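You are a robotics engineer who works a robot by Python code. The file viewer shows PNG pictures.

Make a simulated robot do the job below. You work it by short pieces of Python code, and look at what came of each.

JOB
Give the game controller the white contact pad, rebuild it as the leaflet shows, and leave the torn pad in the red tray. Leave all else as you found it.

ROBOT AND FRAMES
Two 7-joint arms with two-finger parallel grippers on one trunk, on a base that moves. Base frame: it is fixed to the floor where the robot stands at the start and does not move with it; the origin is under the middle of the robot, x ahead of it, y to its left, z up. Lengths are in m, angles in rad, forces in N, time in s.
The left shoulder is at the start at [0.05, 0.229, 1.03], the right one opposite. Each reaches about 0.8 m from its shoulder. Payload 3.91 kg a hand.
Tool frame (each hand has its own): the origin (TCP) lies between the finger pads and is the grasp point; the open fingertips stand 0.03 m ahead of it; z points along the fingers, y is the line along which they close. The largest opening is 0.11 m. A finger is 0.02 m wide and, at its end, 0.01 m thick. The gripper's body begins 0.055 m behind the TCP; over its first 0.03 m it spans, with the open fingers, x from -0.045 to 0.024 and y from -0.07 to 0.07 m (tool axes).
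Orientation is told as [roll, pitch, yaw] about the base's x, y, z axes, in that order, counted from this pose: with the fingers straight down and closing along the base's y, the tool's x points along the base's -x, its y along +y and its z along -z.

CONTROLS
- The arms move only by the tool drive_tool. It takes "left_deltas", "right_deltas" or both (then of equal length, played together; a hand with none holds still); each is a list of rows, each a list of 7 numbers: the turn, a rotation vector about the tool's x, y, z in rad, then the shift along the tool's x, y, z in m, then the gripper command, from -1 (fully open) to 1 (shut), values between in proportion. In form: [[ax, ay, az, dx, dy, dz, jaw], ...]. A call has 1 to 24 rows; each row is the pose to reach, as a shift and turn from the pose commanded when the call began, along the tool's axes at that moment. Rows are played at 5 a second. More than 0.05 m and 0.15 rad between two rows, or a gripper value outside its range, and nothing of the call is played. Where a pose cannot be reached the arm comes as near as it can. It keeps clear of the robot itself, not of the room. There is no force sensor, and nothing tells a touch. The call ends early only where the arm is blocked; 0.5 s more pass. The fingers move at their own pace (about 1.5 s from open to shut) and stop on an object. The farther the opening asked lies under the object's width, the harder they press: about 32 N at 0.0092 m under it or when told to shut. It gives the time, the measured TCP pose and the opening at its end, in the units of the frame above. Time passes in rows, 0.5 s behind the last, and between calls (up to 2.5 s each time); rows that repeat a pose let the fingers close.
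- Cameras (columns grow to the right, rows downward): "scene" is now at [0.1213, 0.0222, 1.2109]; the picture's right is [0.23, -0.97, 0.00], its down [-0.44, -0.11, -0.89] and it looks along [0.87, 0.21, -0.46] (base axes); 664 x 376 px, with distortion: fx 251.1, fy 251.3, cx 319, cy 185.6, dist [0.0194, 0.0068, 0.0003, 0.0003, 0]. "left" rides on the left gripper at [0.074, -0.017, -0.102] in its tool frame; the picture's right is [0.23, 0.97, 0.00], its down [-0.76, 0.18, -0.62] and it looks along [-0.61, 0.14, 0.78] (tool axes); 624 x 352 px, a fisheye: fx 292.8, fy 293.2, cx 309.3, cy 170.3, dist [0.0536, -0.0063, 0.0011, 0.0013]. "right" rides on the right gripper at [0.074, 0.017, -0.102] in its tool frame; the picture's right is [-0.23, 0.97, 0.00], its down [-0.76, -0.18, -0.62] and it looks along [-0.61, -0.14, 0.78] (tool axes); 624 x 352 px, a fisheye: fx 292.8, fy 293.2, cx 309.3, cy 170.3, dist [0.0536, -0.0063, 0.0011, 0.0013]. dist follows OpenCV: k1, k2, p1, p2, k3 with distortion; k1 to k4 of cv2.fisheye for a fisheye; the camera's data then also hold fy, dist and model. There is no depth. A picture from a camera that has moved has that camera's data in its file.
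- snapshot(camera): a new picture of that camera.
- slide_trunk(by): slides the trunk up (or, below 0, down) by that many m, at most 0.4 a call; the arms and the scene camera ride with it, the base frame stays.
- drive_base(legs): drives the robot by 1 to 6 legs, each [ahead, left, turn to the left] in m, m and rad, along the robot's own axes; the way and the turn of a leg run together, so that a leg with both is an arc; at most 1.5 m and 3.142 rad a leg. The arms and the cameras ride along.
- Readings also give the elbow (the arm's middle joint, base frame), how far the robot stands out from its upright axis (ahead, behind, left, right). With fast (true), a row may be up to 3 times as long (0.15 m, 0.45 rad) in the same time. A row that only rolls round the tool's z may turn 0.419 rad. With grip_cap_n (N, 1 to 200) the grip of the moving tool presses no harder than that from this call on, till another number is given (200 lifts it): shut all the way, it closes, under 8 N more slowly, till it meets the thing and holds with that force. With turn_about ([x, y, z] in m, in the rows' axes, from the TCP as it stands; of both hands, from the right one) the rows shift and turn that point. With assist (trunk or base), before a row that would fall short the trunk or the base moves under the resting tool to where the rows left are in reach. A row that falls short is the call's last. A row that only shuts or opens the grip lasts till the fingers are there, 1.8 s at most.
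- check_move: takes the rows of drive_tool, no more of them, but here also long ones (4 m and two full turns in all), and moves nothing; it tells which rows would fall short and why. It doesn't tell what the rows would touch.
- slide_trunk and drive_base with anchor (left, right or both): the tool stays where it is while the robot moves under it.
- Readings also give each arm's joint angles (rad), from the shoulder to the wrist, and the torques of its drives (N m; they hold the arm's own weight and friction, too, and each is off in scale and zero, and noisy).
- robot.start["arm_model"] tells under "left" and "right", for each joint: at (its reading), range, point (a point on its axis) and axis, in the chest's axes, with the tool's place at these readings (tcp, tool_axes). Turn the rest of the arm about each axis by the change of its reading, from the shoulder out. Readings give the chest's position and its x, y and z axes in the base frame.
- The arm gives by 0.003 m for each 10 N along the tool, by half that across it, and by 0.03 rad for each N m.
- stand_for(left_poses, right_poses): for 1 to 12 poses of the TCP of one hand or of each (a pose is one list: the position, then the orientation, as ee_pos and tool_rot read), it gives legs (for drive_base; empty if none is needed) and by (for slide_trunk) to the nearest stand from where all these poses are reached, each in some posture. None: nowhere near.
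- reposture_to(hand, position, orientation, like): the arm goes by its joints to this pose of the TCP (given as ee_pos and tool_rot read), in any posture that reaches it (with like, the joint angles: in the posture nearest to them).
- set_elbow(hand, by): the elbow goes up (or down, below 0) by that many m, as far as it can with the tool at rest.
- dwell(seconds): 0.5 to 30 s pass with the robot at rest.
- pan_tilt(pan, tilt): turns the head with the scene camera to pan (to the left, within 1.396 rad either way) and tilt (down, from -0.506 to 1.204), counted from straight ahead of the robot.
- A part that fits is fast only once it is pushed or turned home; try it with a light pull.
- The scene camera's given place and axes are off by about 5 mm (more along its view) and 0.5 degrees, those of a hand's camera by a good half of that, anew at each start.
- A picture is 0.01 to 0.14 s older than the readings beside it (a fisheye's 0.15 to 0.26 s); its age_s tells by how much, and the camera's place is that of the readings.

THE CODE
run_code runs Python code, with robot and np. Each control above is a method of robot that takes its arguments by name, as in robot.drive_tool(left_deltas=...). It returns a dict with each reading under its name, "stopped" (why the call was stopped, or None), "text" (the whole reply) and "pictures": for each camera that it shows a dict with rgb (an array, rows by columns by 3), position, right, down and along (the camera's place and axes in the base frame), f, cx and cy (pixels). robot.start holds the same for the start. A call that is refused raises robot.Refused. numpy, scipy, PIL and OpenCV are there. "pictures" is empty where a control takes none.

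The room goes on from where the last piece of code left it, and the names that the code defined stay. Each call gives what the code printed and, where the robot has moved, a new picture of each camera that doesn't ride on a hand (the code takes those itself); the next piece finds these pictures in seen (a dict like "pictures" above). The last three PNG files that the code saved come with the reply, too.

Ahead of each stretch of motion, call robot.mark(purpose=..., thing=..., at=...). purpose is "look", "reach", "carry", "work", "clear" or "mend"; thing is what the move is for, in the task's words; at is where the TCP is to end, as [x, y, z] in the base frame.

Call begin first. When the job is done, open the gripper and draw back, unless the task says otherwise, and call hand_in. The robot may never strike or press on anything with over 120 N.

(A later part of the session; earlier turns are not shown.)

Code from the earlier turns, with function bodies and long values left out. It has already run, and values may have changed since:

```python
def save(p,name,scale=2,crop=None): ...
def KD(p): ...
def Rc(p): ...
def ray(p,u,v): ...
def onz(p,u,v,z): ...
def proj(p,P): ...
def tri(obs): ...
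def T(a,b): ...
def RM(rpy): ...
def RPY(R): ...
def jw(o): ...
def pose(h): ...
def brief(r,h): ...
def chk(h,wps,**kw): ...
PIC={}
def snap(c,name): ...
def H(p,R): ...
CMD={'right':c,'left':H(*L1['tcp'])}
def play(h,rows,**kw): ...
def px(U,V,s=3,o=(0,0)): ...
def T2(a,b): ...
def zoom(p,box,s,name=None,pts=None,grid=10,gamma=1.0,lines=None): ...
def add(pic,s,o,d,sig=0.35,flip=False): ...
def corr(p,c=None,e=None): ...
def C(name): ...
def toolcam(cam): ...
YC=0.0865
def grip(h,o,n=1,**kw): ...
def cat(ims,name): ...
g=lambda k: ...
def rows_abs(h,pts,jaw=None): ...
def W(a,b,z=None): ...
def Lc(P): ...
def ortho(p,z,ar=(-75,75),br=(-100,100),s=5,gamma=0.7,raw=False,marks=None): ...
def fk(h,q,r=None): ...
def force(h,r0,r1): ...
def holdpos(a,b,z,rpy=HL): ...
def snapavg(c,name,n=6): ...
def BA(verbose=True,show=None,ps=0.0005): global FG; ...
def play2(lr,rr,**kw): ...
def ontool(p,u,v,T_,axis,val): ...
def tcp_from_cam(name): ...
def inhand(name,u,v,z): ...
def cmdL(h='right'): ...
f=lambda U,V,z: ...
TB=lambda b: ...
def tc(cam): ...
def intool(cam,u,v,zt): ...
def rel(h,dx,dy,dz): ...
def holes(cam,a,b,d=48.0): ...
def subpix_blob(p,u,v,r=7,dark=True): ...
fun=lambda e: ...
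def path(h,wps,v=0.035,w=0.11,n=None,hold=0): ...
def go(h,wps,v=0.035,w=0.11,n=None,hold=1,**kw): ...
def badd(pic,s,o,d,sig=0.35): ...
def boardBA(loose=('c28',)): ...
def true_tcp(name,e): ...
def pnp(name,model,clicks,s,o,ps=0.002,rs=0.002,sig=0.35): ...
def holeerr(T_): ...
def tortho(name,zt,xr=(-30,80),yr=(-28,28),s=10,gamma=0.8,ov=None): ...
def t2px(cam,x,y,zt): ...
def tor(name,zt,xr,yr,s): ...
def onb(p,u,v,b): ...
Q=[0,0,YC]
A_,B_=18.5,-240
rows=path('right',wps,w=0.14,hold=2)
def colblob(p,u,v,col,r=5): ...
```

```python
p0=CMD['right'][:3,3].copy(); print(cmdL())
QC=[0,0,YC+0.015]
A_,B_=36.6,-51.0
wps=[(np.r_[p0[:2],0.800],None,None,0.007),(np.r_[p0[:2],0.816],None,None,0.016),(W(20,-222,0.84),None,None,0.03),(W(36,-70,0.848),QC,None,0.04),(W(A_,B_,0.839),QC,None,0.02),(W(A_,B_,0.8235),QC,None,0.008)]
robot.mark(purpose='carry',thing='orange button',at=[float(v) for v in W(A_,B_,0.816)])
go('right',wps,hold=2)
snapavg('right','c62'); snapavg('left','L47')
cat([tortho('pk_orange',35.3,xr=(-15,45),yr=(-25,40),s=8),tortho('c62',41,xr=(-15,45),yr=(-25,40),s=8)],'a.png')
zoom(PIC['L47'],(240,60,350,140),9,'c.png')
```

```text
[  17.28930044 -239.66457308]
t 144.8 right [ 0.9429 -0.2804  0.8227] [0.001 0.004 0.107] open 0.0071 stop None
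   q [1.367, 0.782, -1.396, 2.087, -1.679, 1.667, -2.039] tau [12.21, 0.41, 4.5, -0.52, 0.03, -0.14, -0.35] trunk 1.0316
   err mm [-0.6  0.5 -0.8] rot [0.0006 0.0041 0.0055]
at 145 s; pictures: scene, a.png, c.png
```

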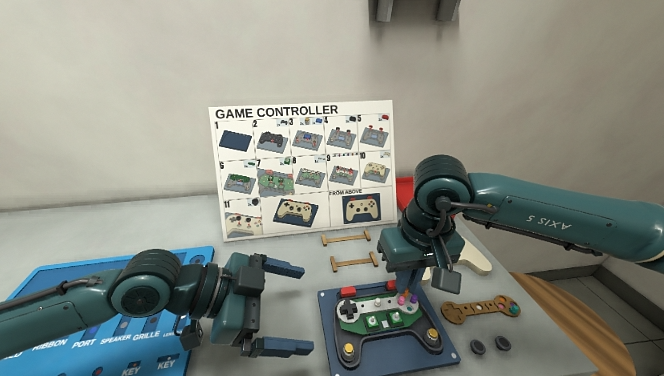

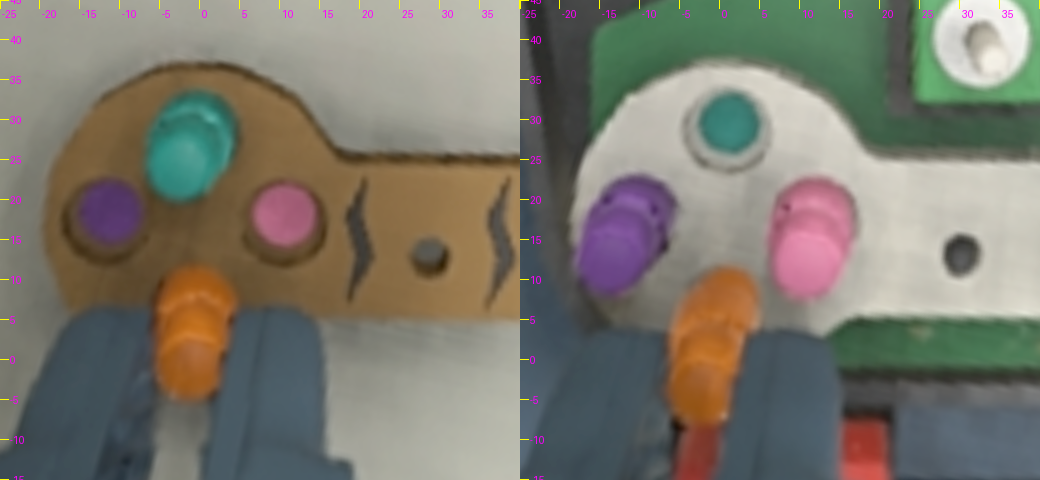

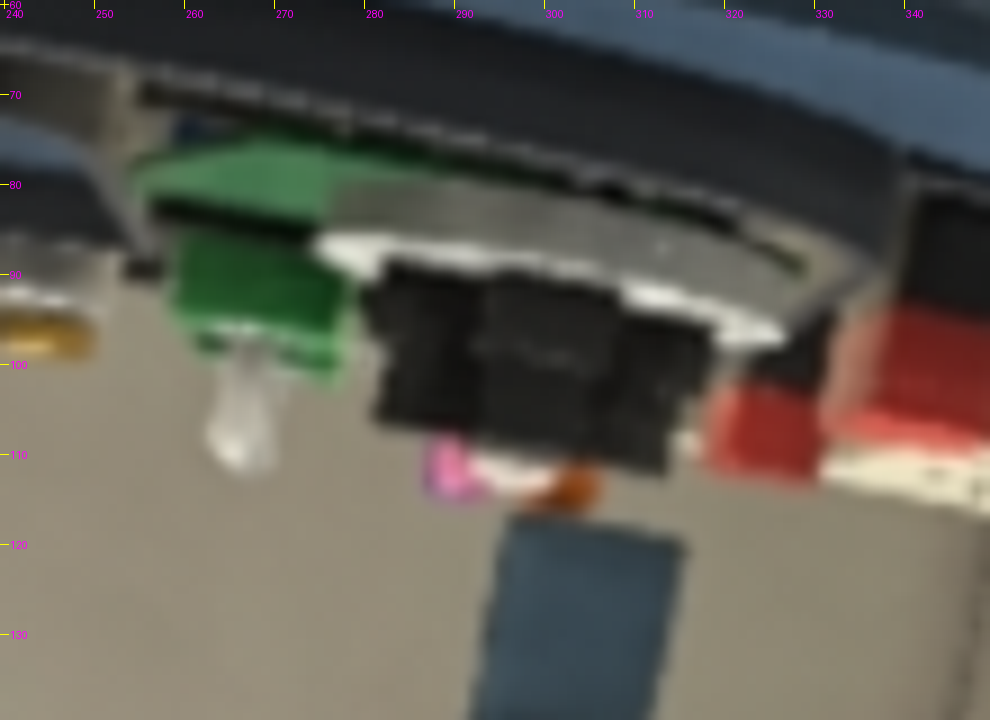

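```python
go('right',[(rel('right',0.1,1.1,2.0),None,None)],hold=2)
snapavg('right','c63'); snapavg('left','L48')
cat([tortho('pk_orange',35.3,xr=(-10,40),yr=(-20,34),s=10),tortho('c63',39.3,xr=(-10,40),yr=(-20,34),s=10)],'a.png')
zoom(PIC['L48'],(240,60,350,140),9,'c.png')
```

```text
t 145.7 right [ 0.9438 -0.2795  0.8215] [0.001 0.002 0.107] open 0.0071 stop None
   q [1.363, 0.778, -1.4, 2.086, -1.684, 1.663, -2.037] tau [11.51, -0.65, 4.54, -1.44, 0.15, -0.14, -0.32] trunk 1.0316
   err mm [0.5 0.3 0. ] rot [0.0008 0.0021 0.0055]
at 146 s; pictures: scene, a.png, c.png
```

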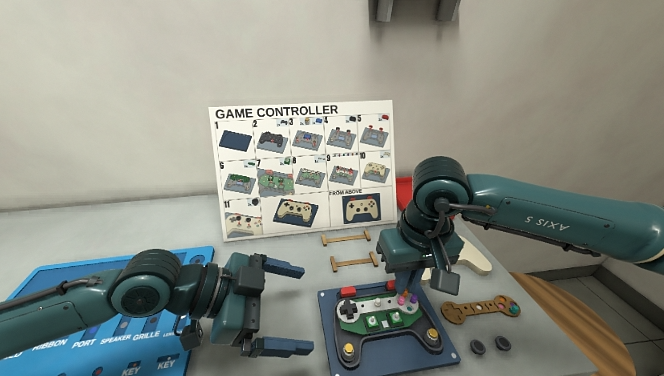

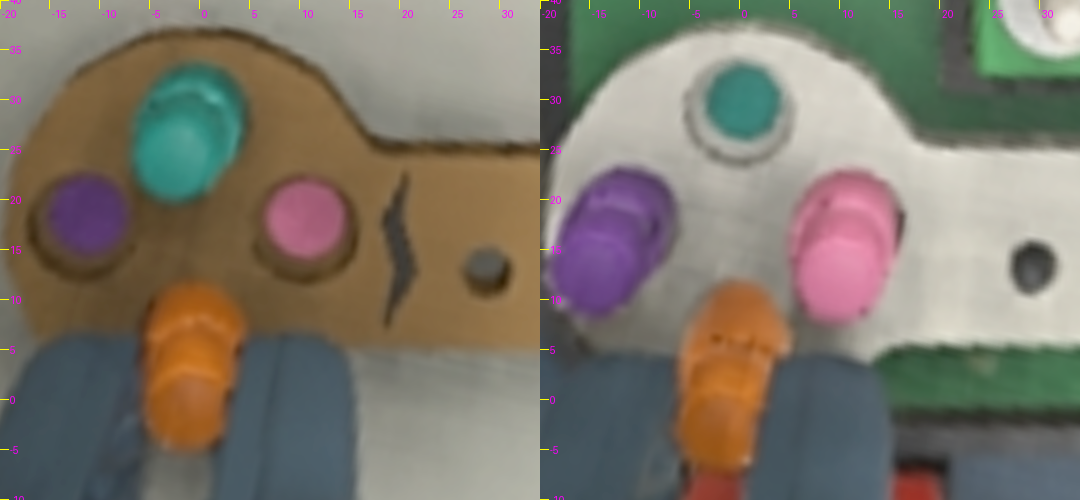

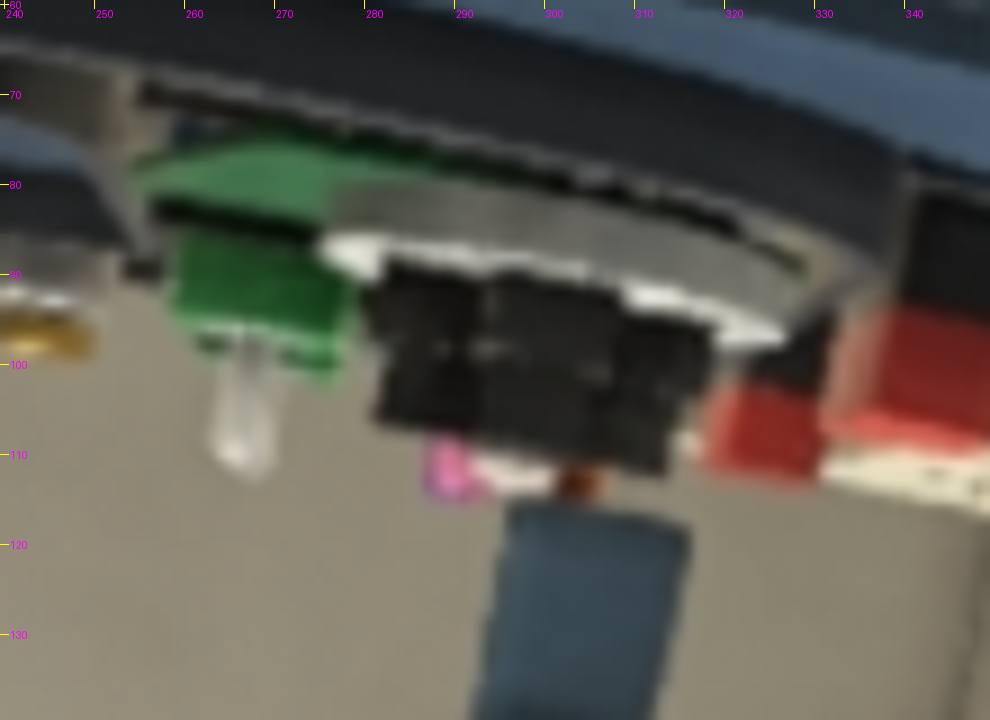

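```python
tgt=rel('right',0.2,0,6.3)
robot.mark(purpose='work',thing='orange button',at=[float(v) for v in tgt])
go('right',[(tgt,None,None,0.0022)],hold=2)
snapavg('right','c64'); snapavg('left','L49')
cat([tortho('pk_orange',35.3,xr=(-10,40),yr=(-20,34),s=10),tortho('c64',35.3,xr=(-10,40),yr=(-20,34),s=10)],'a.png')
zoom(PIC['L49'],(240,60,350,140),9,'c.png')
```

```text
t 147.0 right [ 0.9422 -0.2782  0.8181] [0.001 0.002 0.107] open 0.0071 stop None
   q [1.356, 0.777, -1.405, 2.082, -1.695, 1.656, -2.039] tau [10.06, -0.74, 3.54, -1.61, -0.08, -0.33, -0.34] trunk 1.0317
   err mm [-0.9  1.6  2.9] rot [0.0008 0.0021 0.0055]
at 147 s; pictures: scene, a.png, c.png
```

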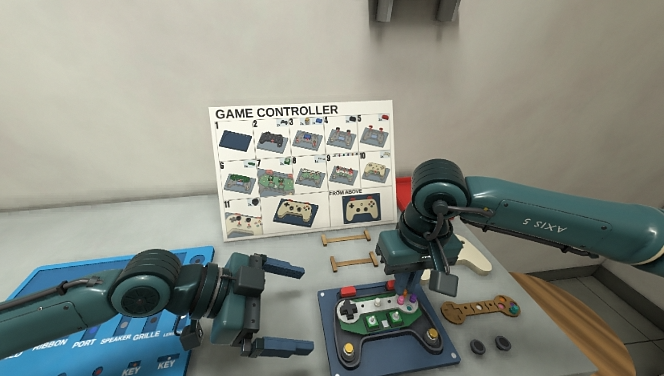

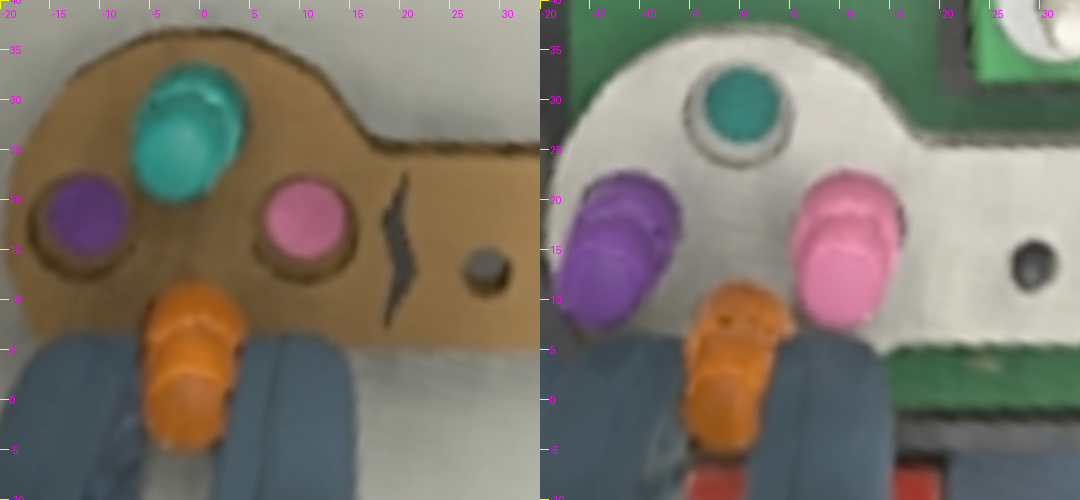

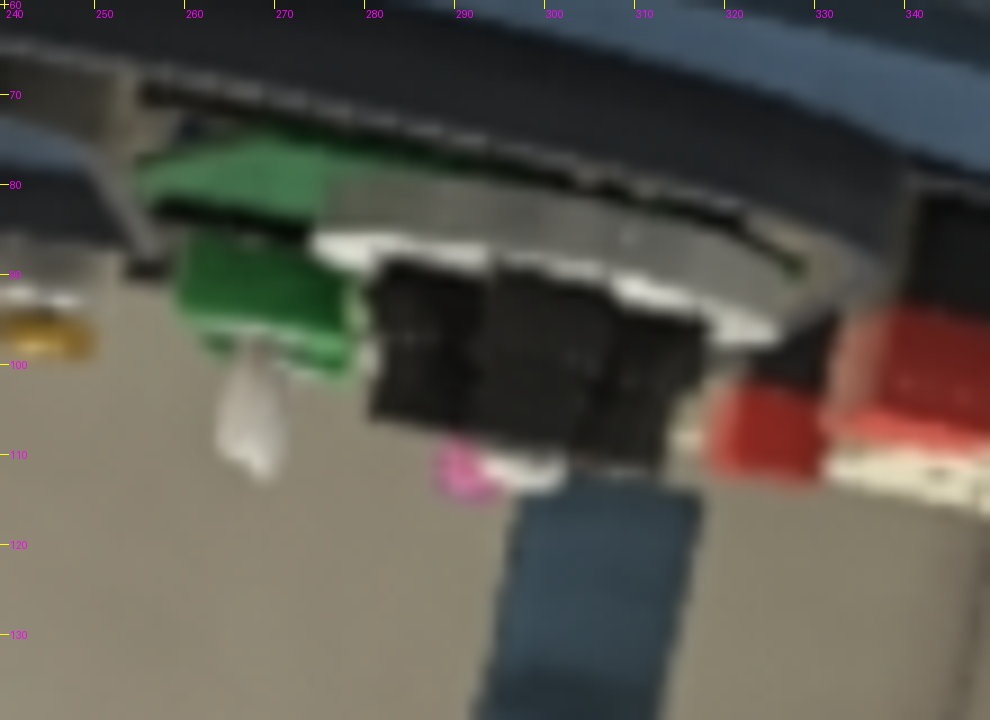

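```python
p0=CMD['right'][:3,3].copy()
robot.mark(purpose='clear',thing='orange button',at=[float(p0[0]),float(p0[1]),0.84])
grip('right',0.015)
A_,B_=-16.0,-240.3
robot.mark(purpose='reach',thing='teal button',at=[float(v) for v in W(A_,B_,0.7935)])
go('right',[(np.r_[p0[:2],0.832],None,None,0.012),(W(32,-70,0.843),None,None,0.03),(W(-13,-225,0.834),Q,0.017,0.045),(W(A_,B_,0.818),Q,None,0.025),(W(A_,B_,0.804),Q,None,0.012)],hold=2)
snapavg('right','c65'); snapavg('left','L50')
cat([tortho('c65',46,xr=(-35,20),yr=(-20,45),s=8),tortho('c65',32,xr=(-35,20),yr=(-20,45),s=8)],'a.png')
zoom(PIC['L50'],(240,60,350,140),9,'c.png')
zoom(snapavg('scene','S22'),(315,270,535,376),5,'b.png')
```

```text
t 147.6 right [ 0.9426 -0.2794  0.8153] [0.001 0.002 0.107] open 0.0151 stop None
   q [1.353, 0.777, -1.408, 2.082, -1.7, 1.655, -2.039] tau [11.8, 0.23, 4.81, -1.04, 0.01, -0.16, -0.3] trunk 1.0316
   err mm [-0.5  0.4  0.1] rot [0.0008 0.0021 0.0055]
t 149.9 right [ 0.9098 -0.4704  0.8029] [-0.001  0.002  0.089] open 0.0163 stop None
   q [1.243, 1.375, -1.342, 2.112, -1.674, 1.522, -2.578] tau [8.6, 1.86, 4.5, -1.84, 0.02, -0.03, -0.27] trunk 1.0317
   err mm [ 2.4  3.6 -1.1] rot [-0.0012  0.0019  0.0025]
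at 150 s; pictures: scene, a.png, c.png, b.png
```

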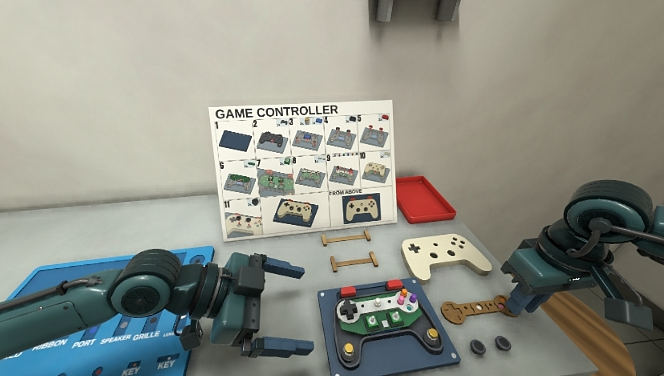

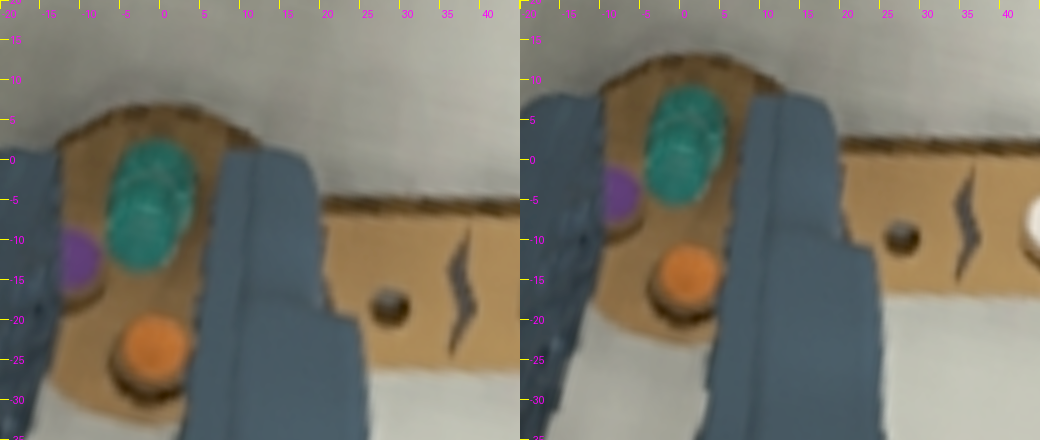

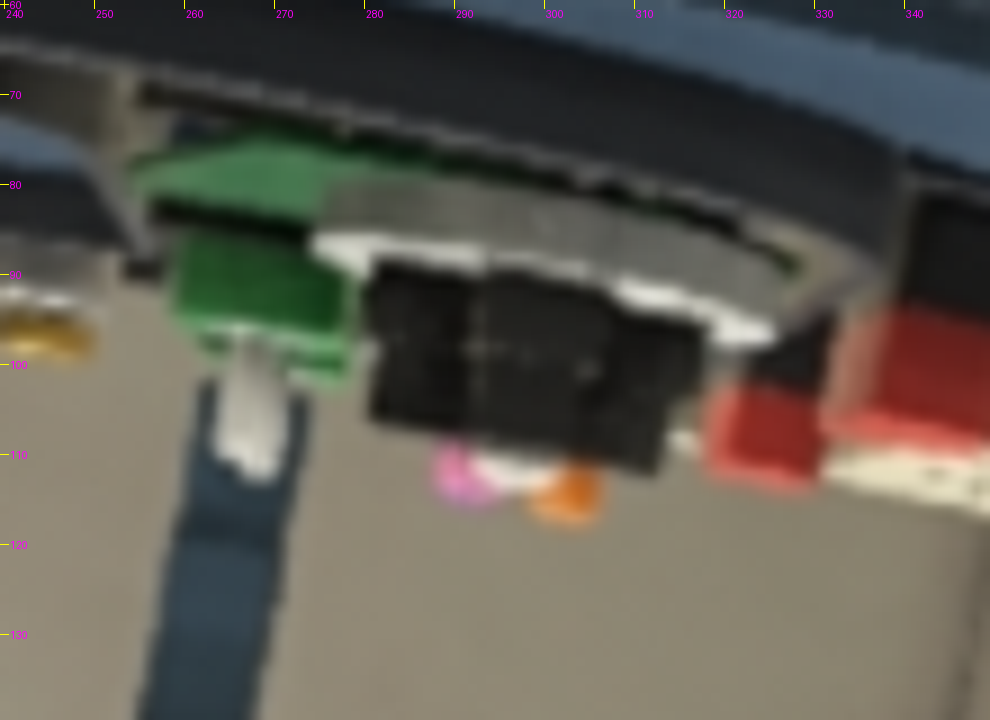

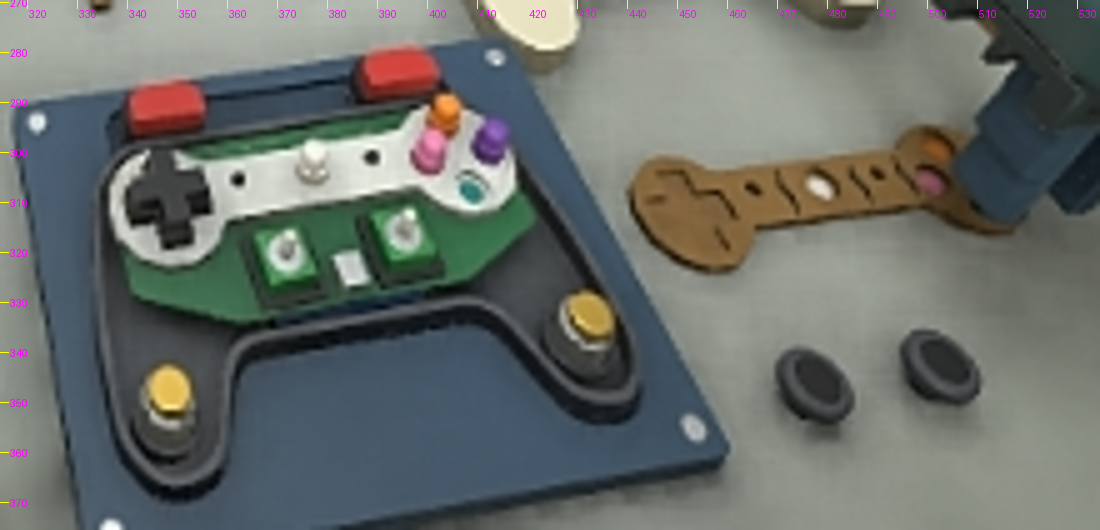

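```python
go('right',[(rel('right',2.2,-0.4,10.2),None,None,0.005)],hold=0)
grip('right',0.0,grip_cap_n=10)
snapavg('right','pk_teal')
cat([tortho('pk_teal',36,xr=(-35,20),yr=(-20,45),s=8),tortho('pk_teal',22,xr=(-35,20),yr=(-20,45),s=8)],'a.png')
```

```text
t 151.0 right [ 0.9058 -0.4736  0.7931] [-0.001  0.     0.089] open 0.0163 stop None
   q [1.218, 1.384, -1.354, 2.114, -1.695, 1.492, -2.583] tau [8.13, 3.29, 4.91, -0.61, 0.21, -0.04, -0.26] trunk 1.0316
   err mm [ 0.5  1.  -0.7] rot [-0.001  -0.0001  0.0025]
t 151.9 right [ 0.906  -0.473   0.7945] [-0.001  0.     0.089] open 0.0074 stop None
   q [1.22, 1.386, -1.353, 2.114, -1.691, 1.494, -2.583] tau [8.31, 1.95, 4.38, -0.99, 0.02, -0.15, -0.3] trunk 1.0316
   err mm [0.7 1.6 0.7] rot [-0.001  -0.0001  0.0025]
at 152 s; pictures: scene, a.png
```

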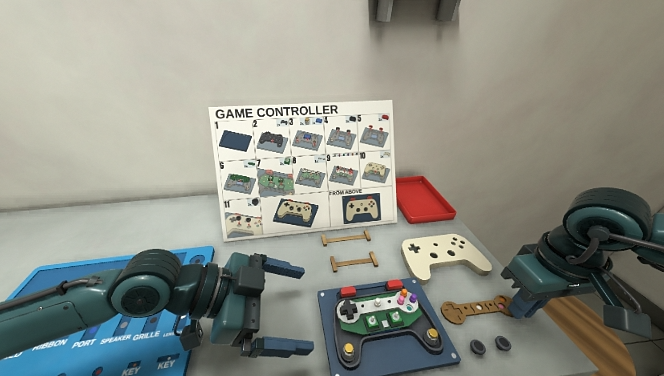

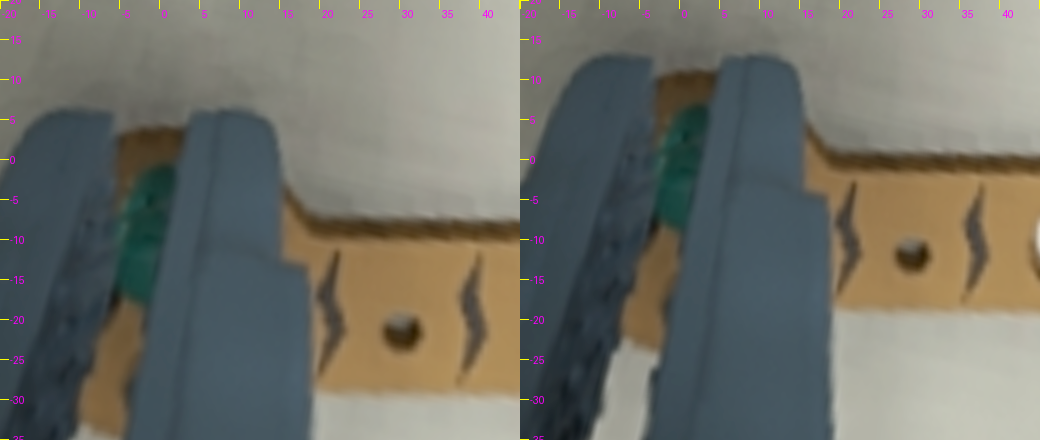

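```python
p0=CMD['right'][:3,3].copy(); print(cmdL())
QC=[0,0,YC+0.02]
A_,B_=2.3,-50.5
wps=[(np.r_[p0[:2],0.800],None,None,0.007),(np.r_[p0[:2],0.816],None,None,0.016),(W(-16,-222,0.84),None,None,0.03),(W(1,-70,0.847),QC,None,0.04),(W(A_,B_,0.839),QC,None,0.02),(W(A_,B_,0.8245),QC,None,0.008)]
robot.mark(purpose='carry',thing='teal button',at=[float(v) for v in W(A_,B_,0.816)])
go('right',wps,hold=2)
snapavg('right','c66'); snapavg('left','L51')
cat([tortho('pk_teal',36,xr=(-35,20),yr=(-20,45),s=8),tortho('c66',42,xr=(-35,20),yr=(-20,45),s=8)],'a.png')
zoom(PIC['L51'],(240,60,350,140),9,'c.png')
```

```text
[ -18.20025785 -240.6781811 ]
t 154.6 right [ 0.9104 -0.282   0.8242] [ 0.    -0.001  0.107] open 0.0074 stop None
   q [1.346, 0.829, -1.388, 2.215, -1.684, 1.674, -1.962] tau [11.09, -0.27, 4.46, -1.23, 0.11, -0.14, -0.34] trunk 1.0321
   err mm [ 1.1  1.4 -0.3] rot [ 0.0001 -0.001   0.0005]
at 155 s; pictures: scene, a.png, c.png
```

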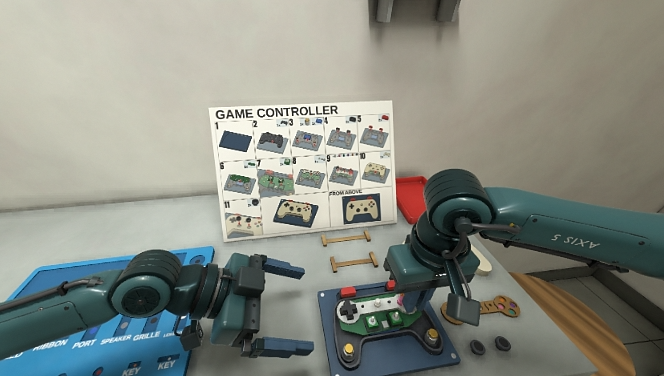

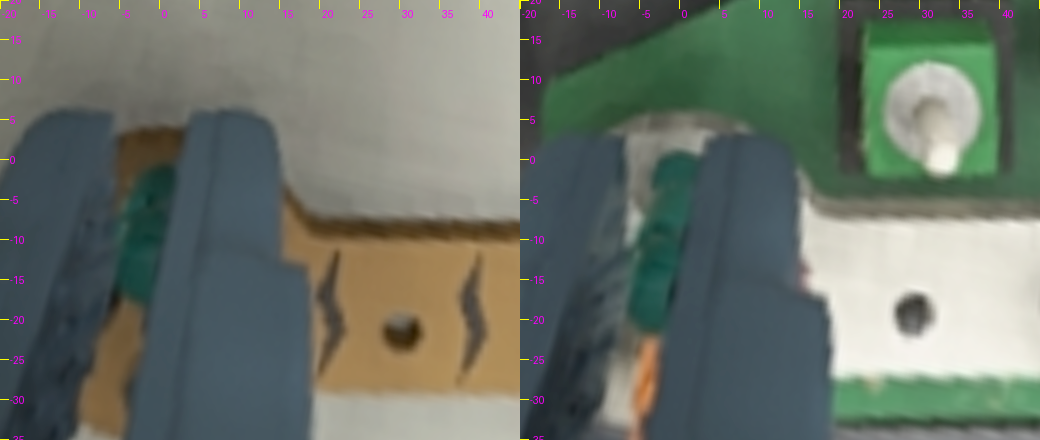

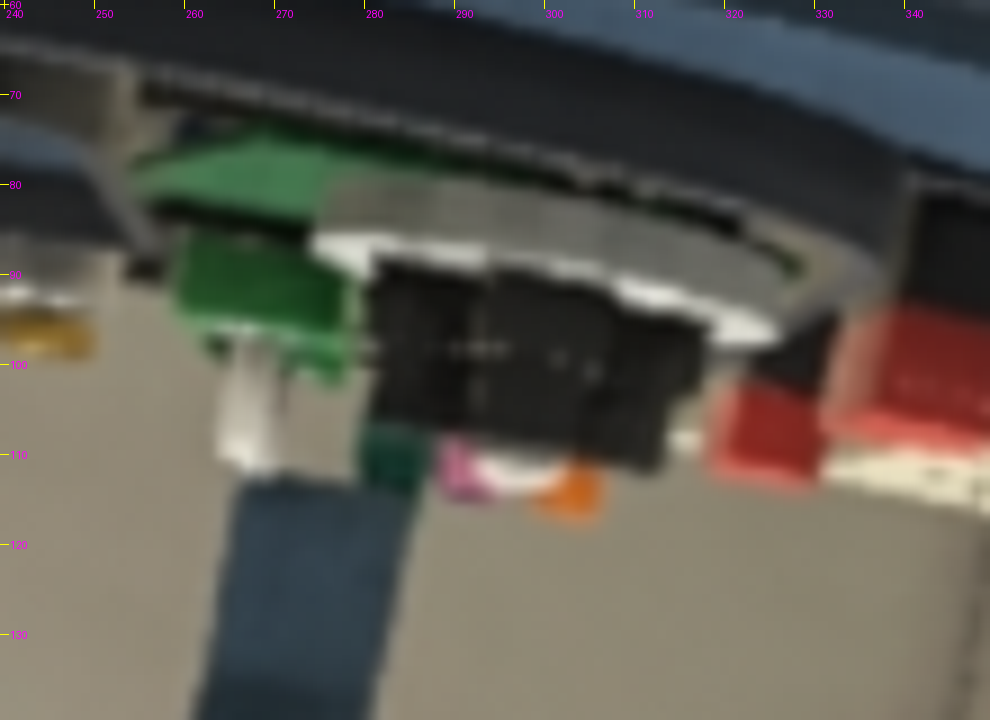

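```python
go('right',[(rel('right',1.9,-1.0,1.7),None,None)],hold=2)
snapavg('right','c67'); snapavg('left','L52')
cat([tortho('pk_teal',36,xr=(-35,20),yr=(-20,45),s=8),tortho('c67',39.5,xr=(-35,20),yr=(-20,45),s=8)],'a.png')
zoom(PIC['L52'],(240,60,350,140),9,'c.png')
```

```text
t 155.5 right [ 0.9079 -0.282   0.8219] [ 0.    -0.001  0.107] open 0.0074 stop None
   q [1.34, 0.836, -1.389, 2.227, -1.689, 1.67, -1.957] tau [10.99, 0.24, 4.77, -1.1, 0.2, -0.08, -0.38] trunk 1.0321
   err mm [ 0.4  2.6 -0.9] rot [ 0.0001 -0.001   0.0005]
at 156 s; pictures: scene, a.png, c.png
```

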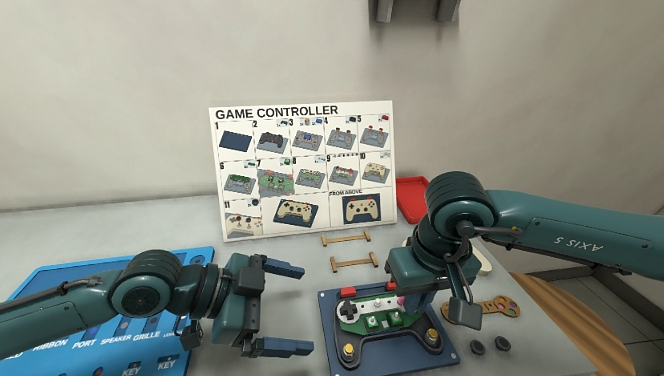

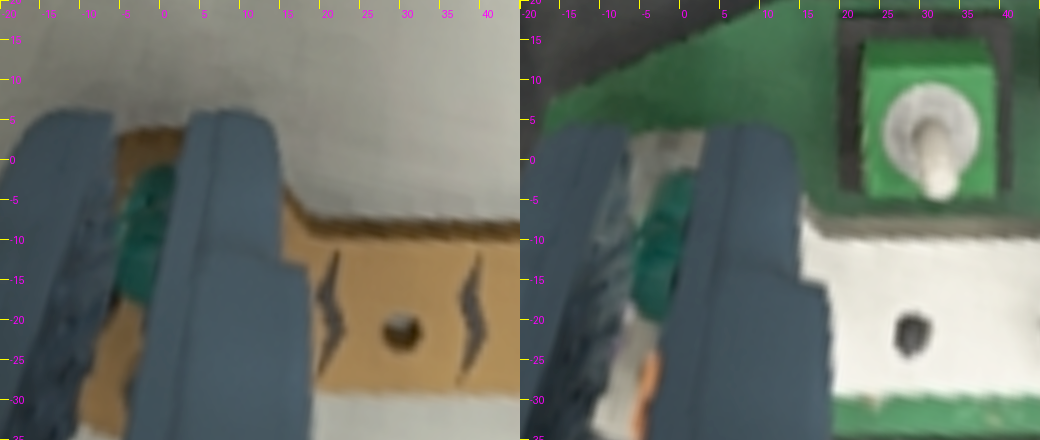

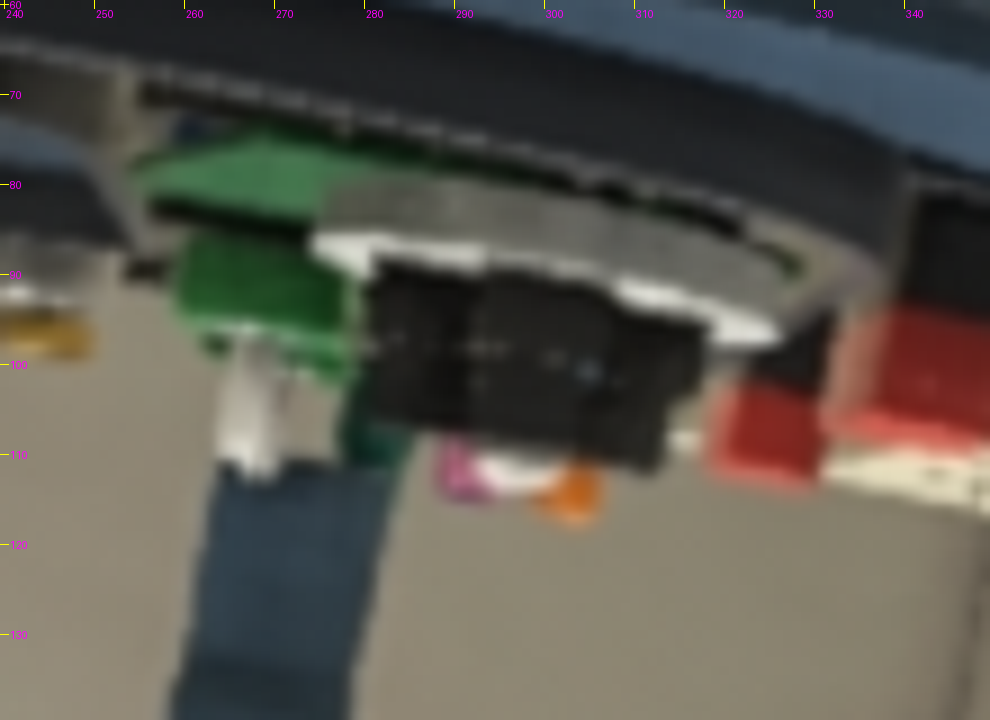

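```python
go('right',[(rel('right',-0.2,-1.2,0),None,None)],hold=2)
snapavg('right','c68'); snapavg('left','L53')
cat([tortho('pk_teal',36,xr=(-35,20),yr=(-20,45),s=8),tortho('c68',39.3,xr=(-35,20),yr=(-20,45),s=8)],'a.png')
zoom(PIC['L53'],(240,60,350,140),9,'c.png')
```

```text
t 156.4 right [ 0.9065 -0.2847  0.8221] [ 0.    -0.001  0.107] open 0.0074 stop None
   q [1.34, 0.843, -1.389, 2.225, -1.689, 1.669, -1.962] tau [10.94, 0.37, 3.94, -1.23, -0.03, -0.08, -0.41] trunk 1.0321
   err mm [-1.3  1.  -0.7] rot [ 0.0001 -0.001   0.0005]
at 156 s; pictures: scene, a.png, c.png
```

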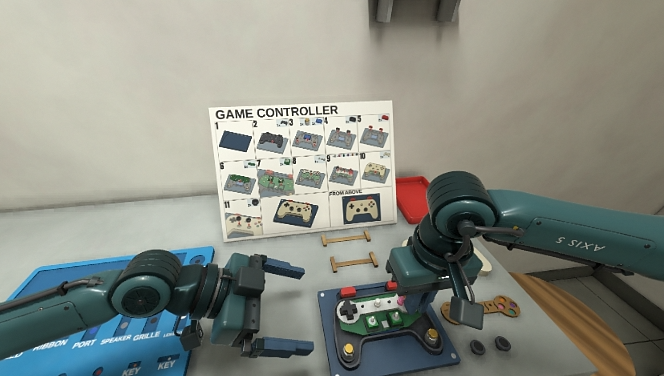

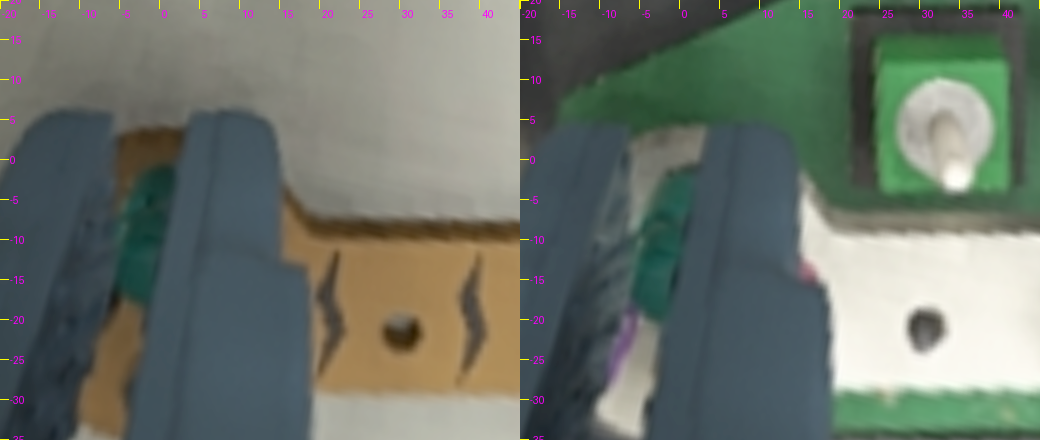

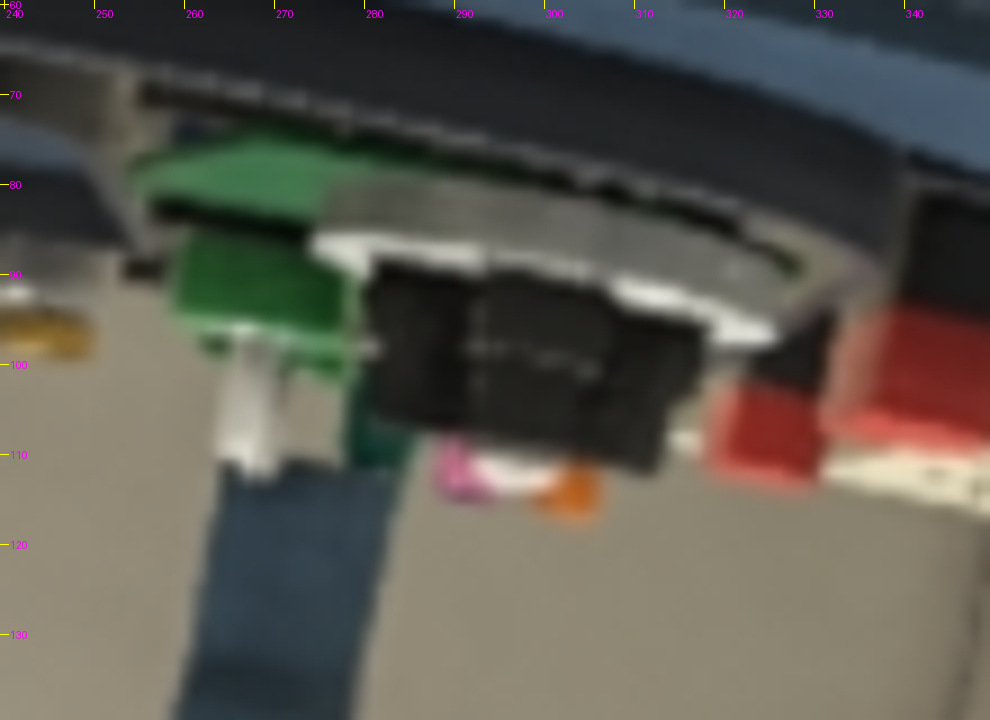

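```python
tgt=rel('right',0.2,0.2,6.8)
robot.mark(purpose='work',thing='teal button',at=[float(v) for v in tgt])
go('right',[(tgt,None,None,0.0023)],hold=2)
snapavg('right','c69'); snapavg('left','L54')
cat([tortho('pk_teal',36,xr=(-35,20),yr=(-20,45),s=8),tortho('c69',36,xr=(-35,20),yr=(-20,45),s=8)],'a.png')
zoom(PIC['L54'],(240,60,350,140),9,'c.png')
```

```text
t 157.7 right [ 0.9081 -0.2847  0.8189] [ 0.    -0.009  0.105] open 0.0074 stop None
   q [1.332, 0.843, -1.395, 2.225, -1.707, 1.662, -1.963] tau [7.94, -0.6, 2.17, -1.35, 0.39, -0.24, -0.29] trunk 1.0322
   err mm [0.5 0.9 2.9] rot [ 0.0009 -0.0089 -0.0015]
at 158 s; pictures: scene, a.png, c.png
```

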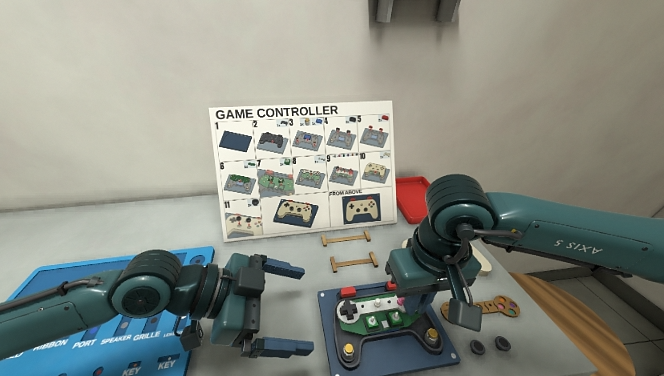

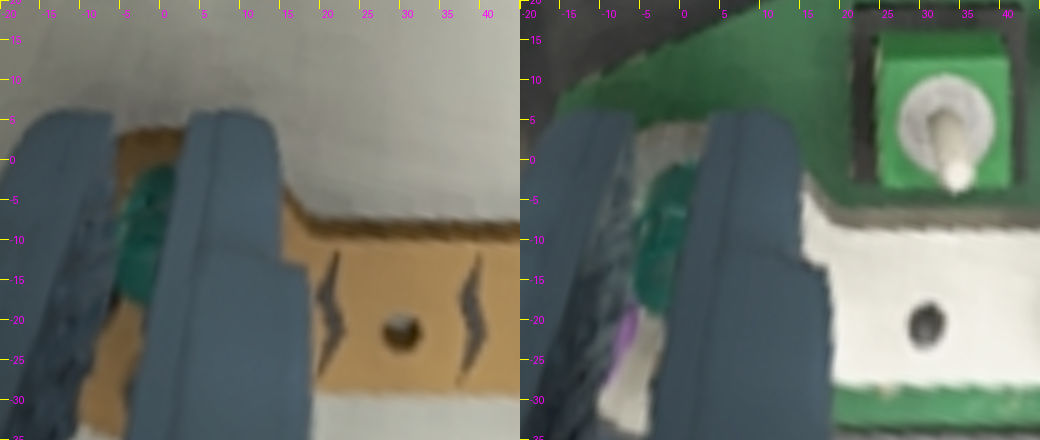

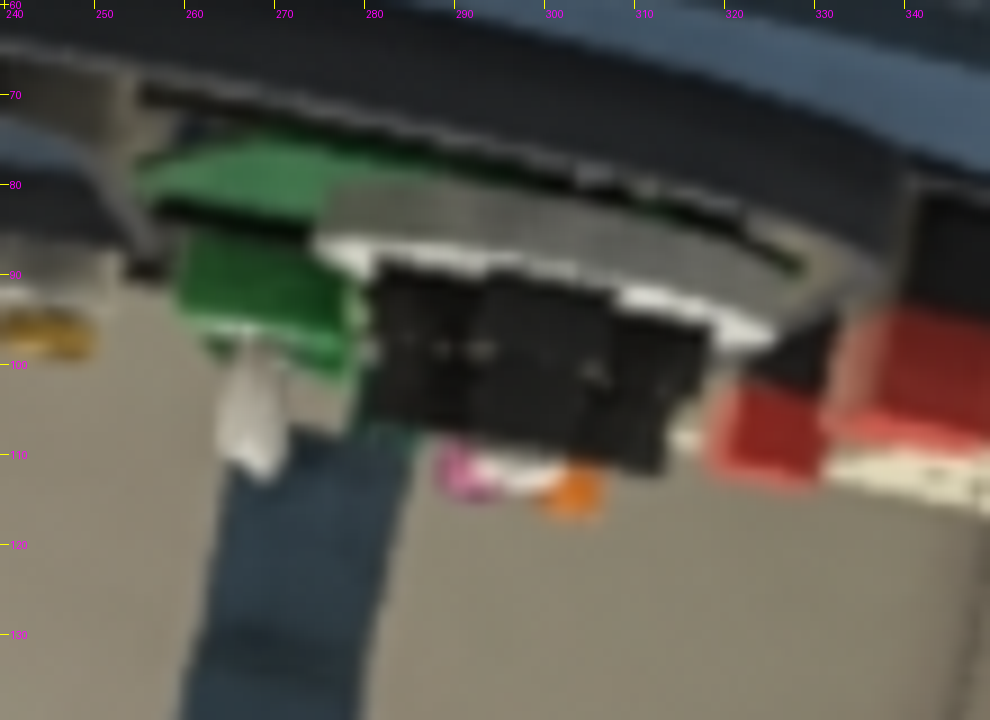

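```python
p0=CMD['right'][:3,3].copy()
robot.mark(purpose='clear',thing='teal button',at=[float(p0[0]),float(p0[1]),0.84])
grip('right',0.015)
go('right',[(np.r_[p0[:2],0.830],None,None,0.014),(W(8,-55,0.845),[0,0,YC-0.1],0.03,0.02)],hold=1)
snapavg('right','c70'); snapavg('left','L55')
cat([tortho('c70',64,xr=(-45,30),yr=(-30,85),s=8)],'a.png')
zoom(PIC['L55'],(240,60,350,140),9,'c.png')
zoom(snapavg('scene','S23'),(315,270,535,376),5,'b.png')
```

```text
t 158.3 right [ 0.9077 -0.2855  0.8159] [-0.001 -0.002  0.104] open 0.0145 stop None
   q [1.326, 0.845, -1.398, 2.224, -1.707, 1.658, -1.967] tau [11.03, -0.52, 4.25, -0.85, -0.04, -0.19, -0.33] trunk 1.032
   err mm [ 0.1  0.1 -0.1] rot [-0.0008 -0.0021 -0.0025]
t 159.6 right [ 0.9154 -0.2867  0.8455] [-0.001  0.    -0.012] open 0.0298 stop None
   q [1.381, 0.836, -1.346, 2.201, -1.627, 1.71, -1.861] tau [11.43, -0.25, 4.3, -1.54, 0.09, -0.06, -0.33] trunk 1.0321
   err mm [0.1 0.6 0.5] rot [-0.001   0.      0.0015]
at 160 s; pictures: scene, a.png, c.png, b.png
```

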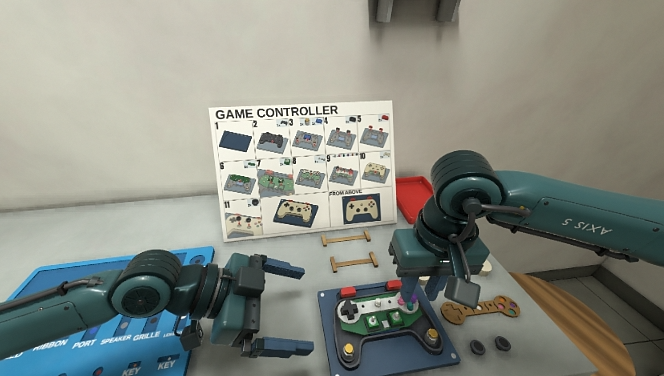

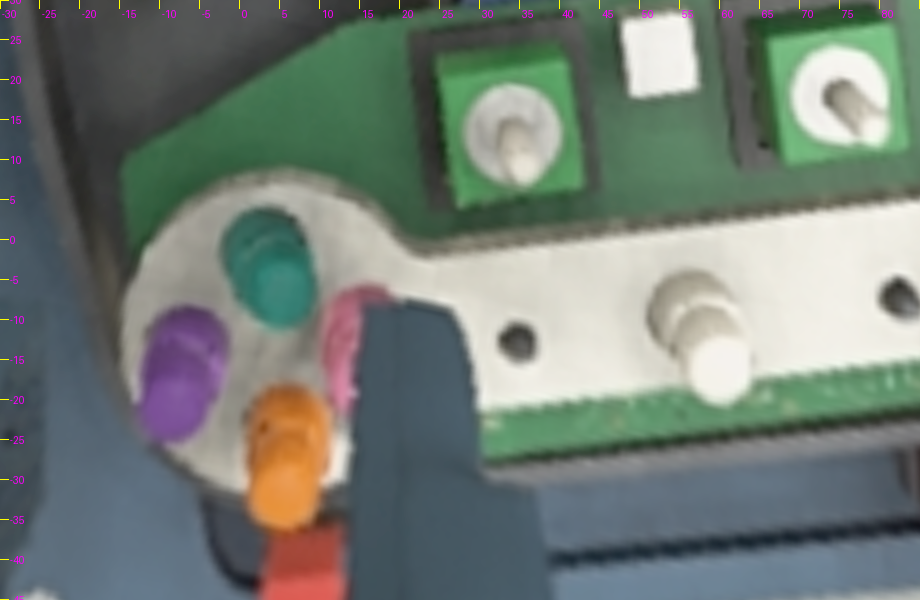

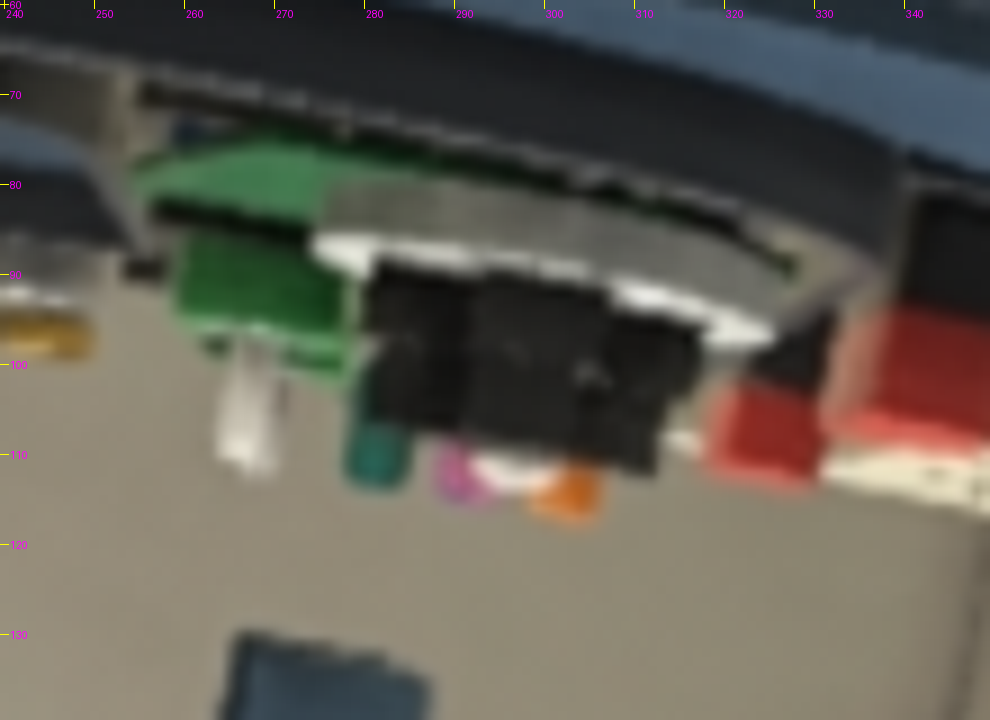

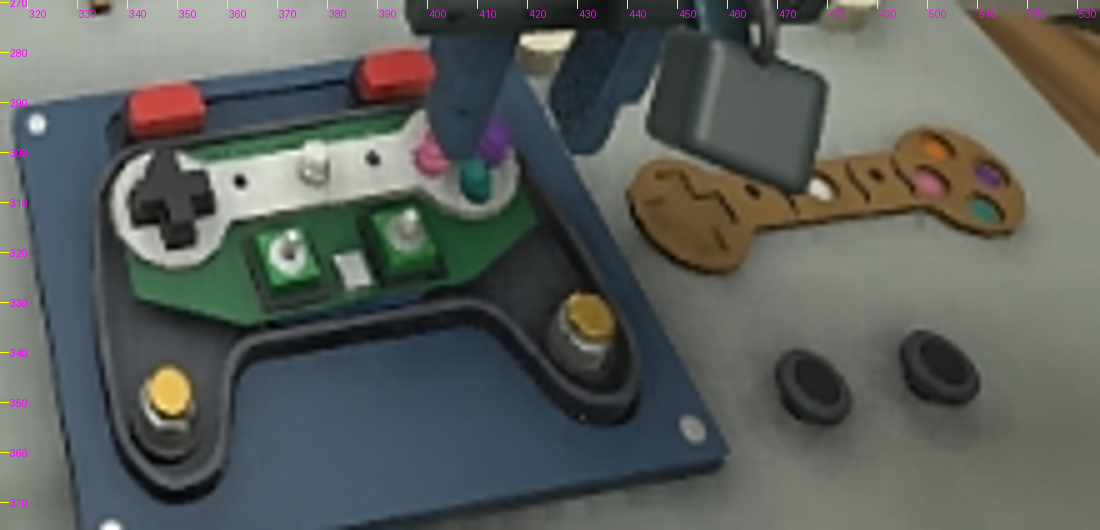

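```python
A_,B_=0.8,-50.6
robot.mark(purpose='mend',thing='teal button',at=[float(v) for v in W(A_,B_,0.8165)])
go('right',[(W(A_,B_,0.834),QC,0.022,0.012),(W(A_,B_,0.817),QC,None,0.007)],hold=2)
snapavg('right','c71'); snapavg('left','L56')
cat([tortho('c71',36,xr=(-35,20),yr=(-20,45),s=12)],'a.png')
zoom(PIC['L56'],(240,60,350,140),9,'c.png')
```

```text
t 161.1 right [ 0.9076 -0.2821  0.8179] [0.    0.    0.105] open 0.0219 stop None
   q [1.323, 0.834, -1.391, 2.222, -1.707, 1.665, -1.96] tau [11.42, -0.48, 4.12, -0.91, 0.1, 0.01, -0.31] trunk 1.0321
   err mm [-0.2  1.5  0.9] rot [ 0.      0.     -0.0015]
at 161 s; pictures: scene, a.png, c.png
```

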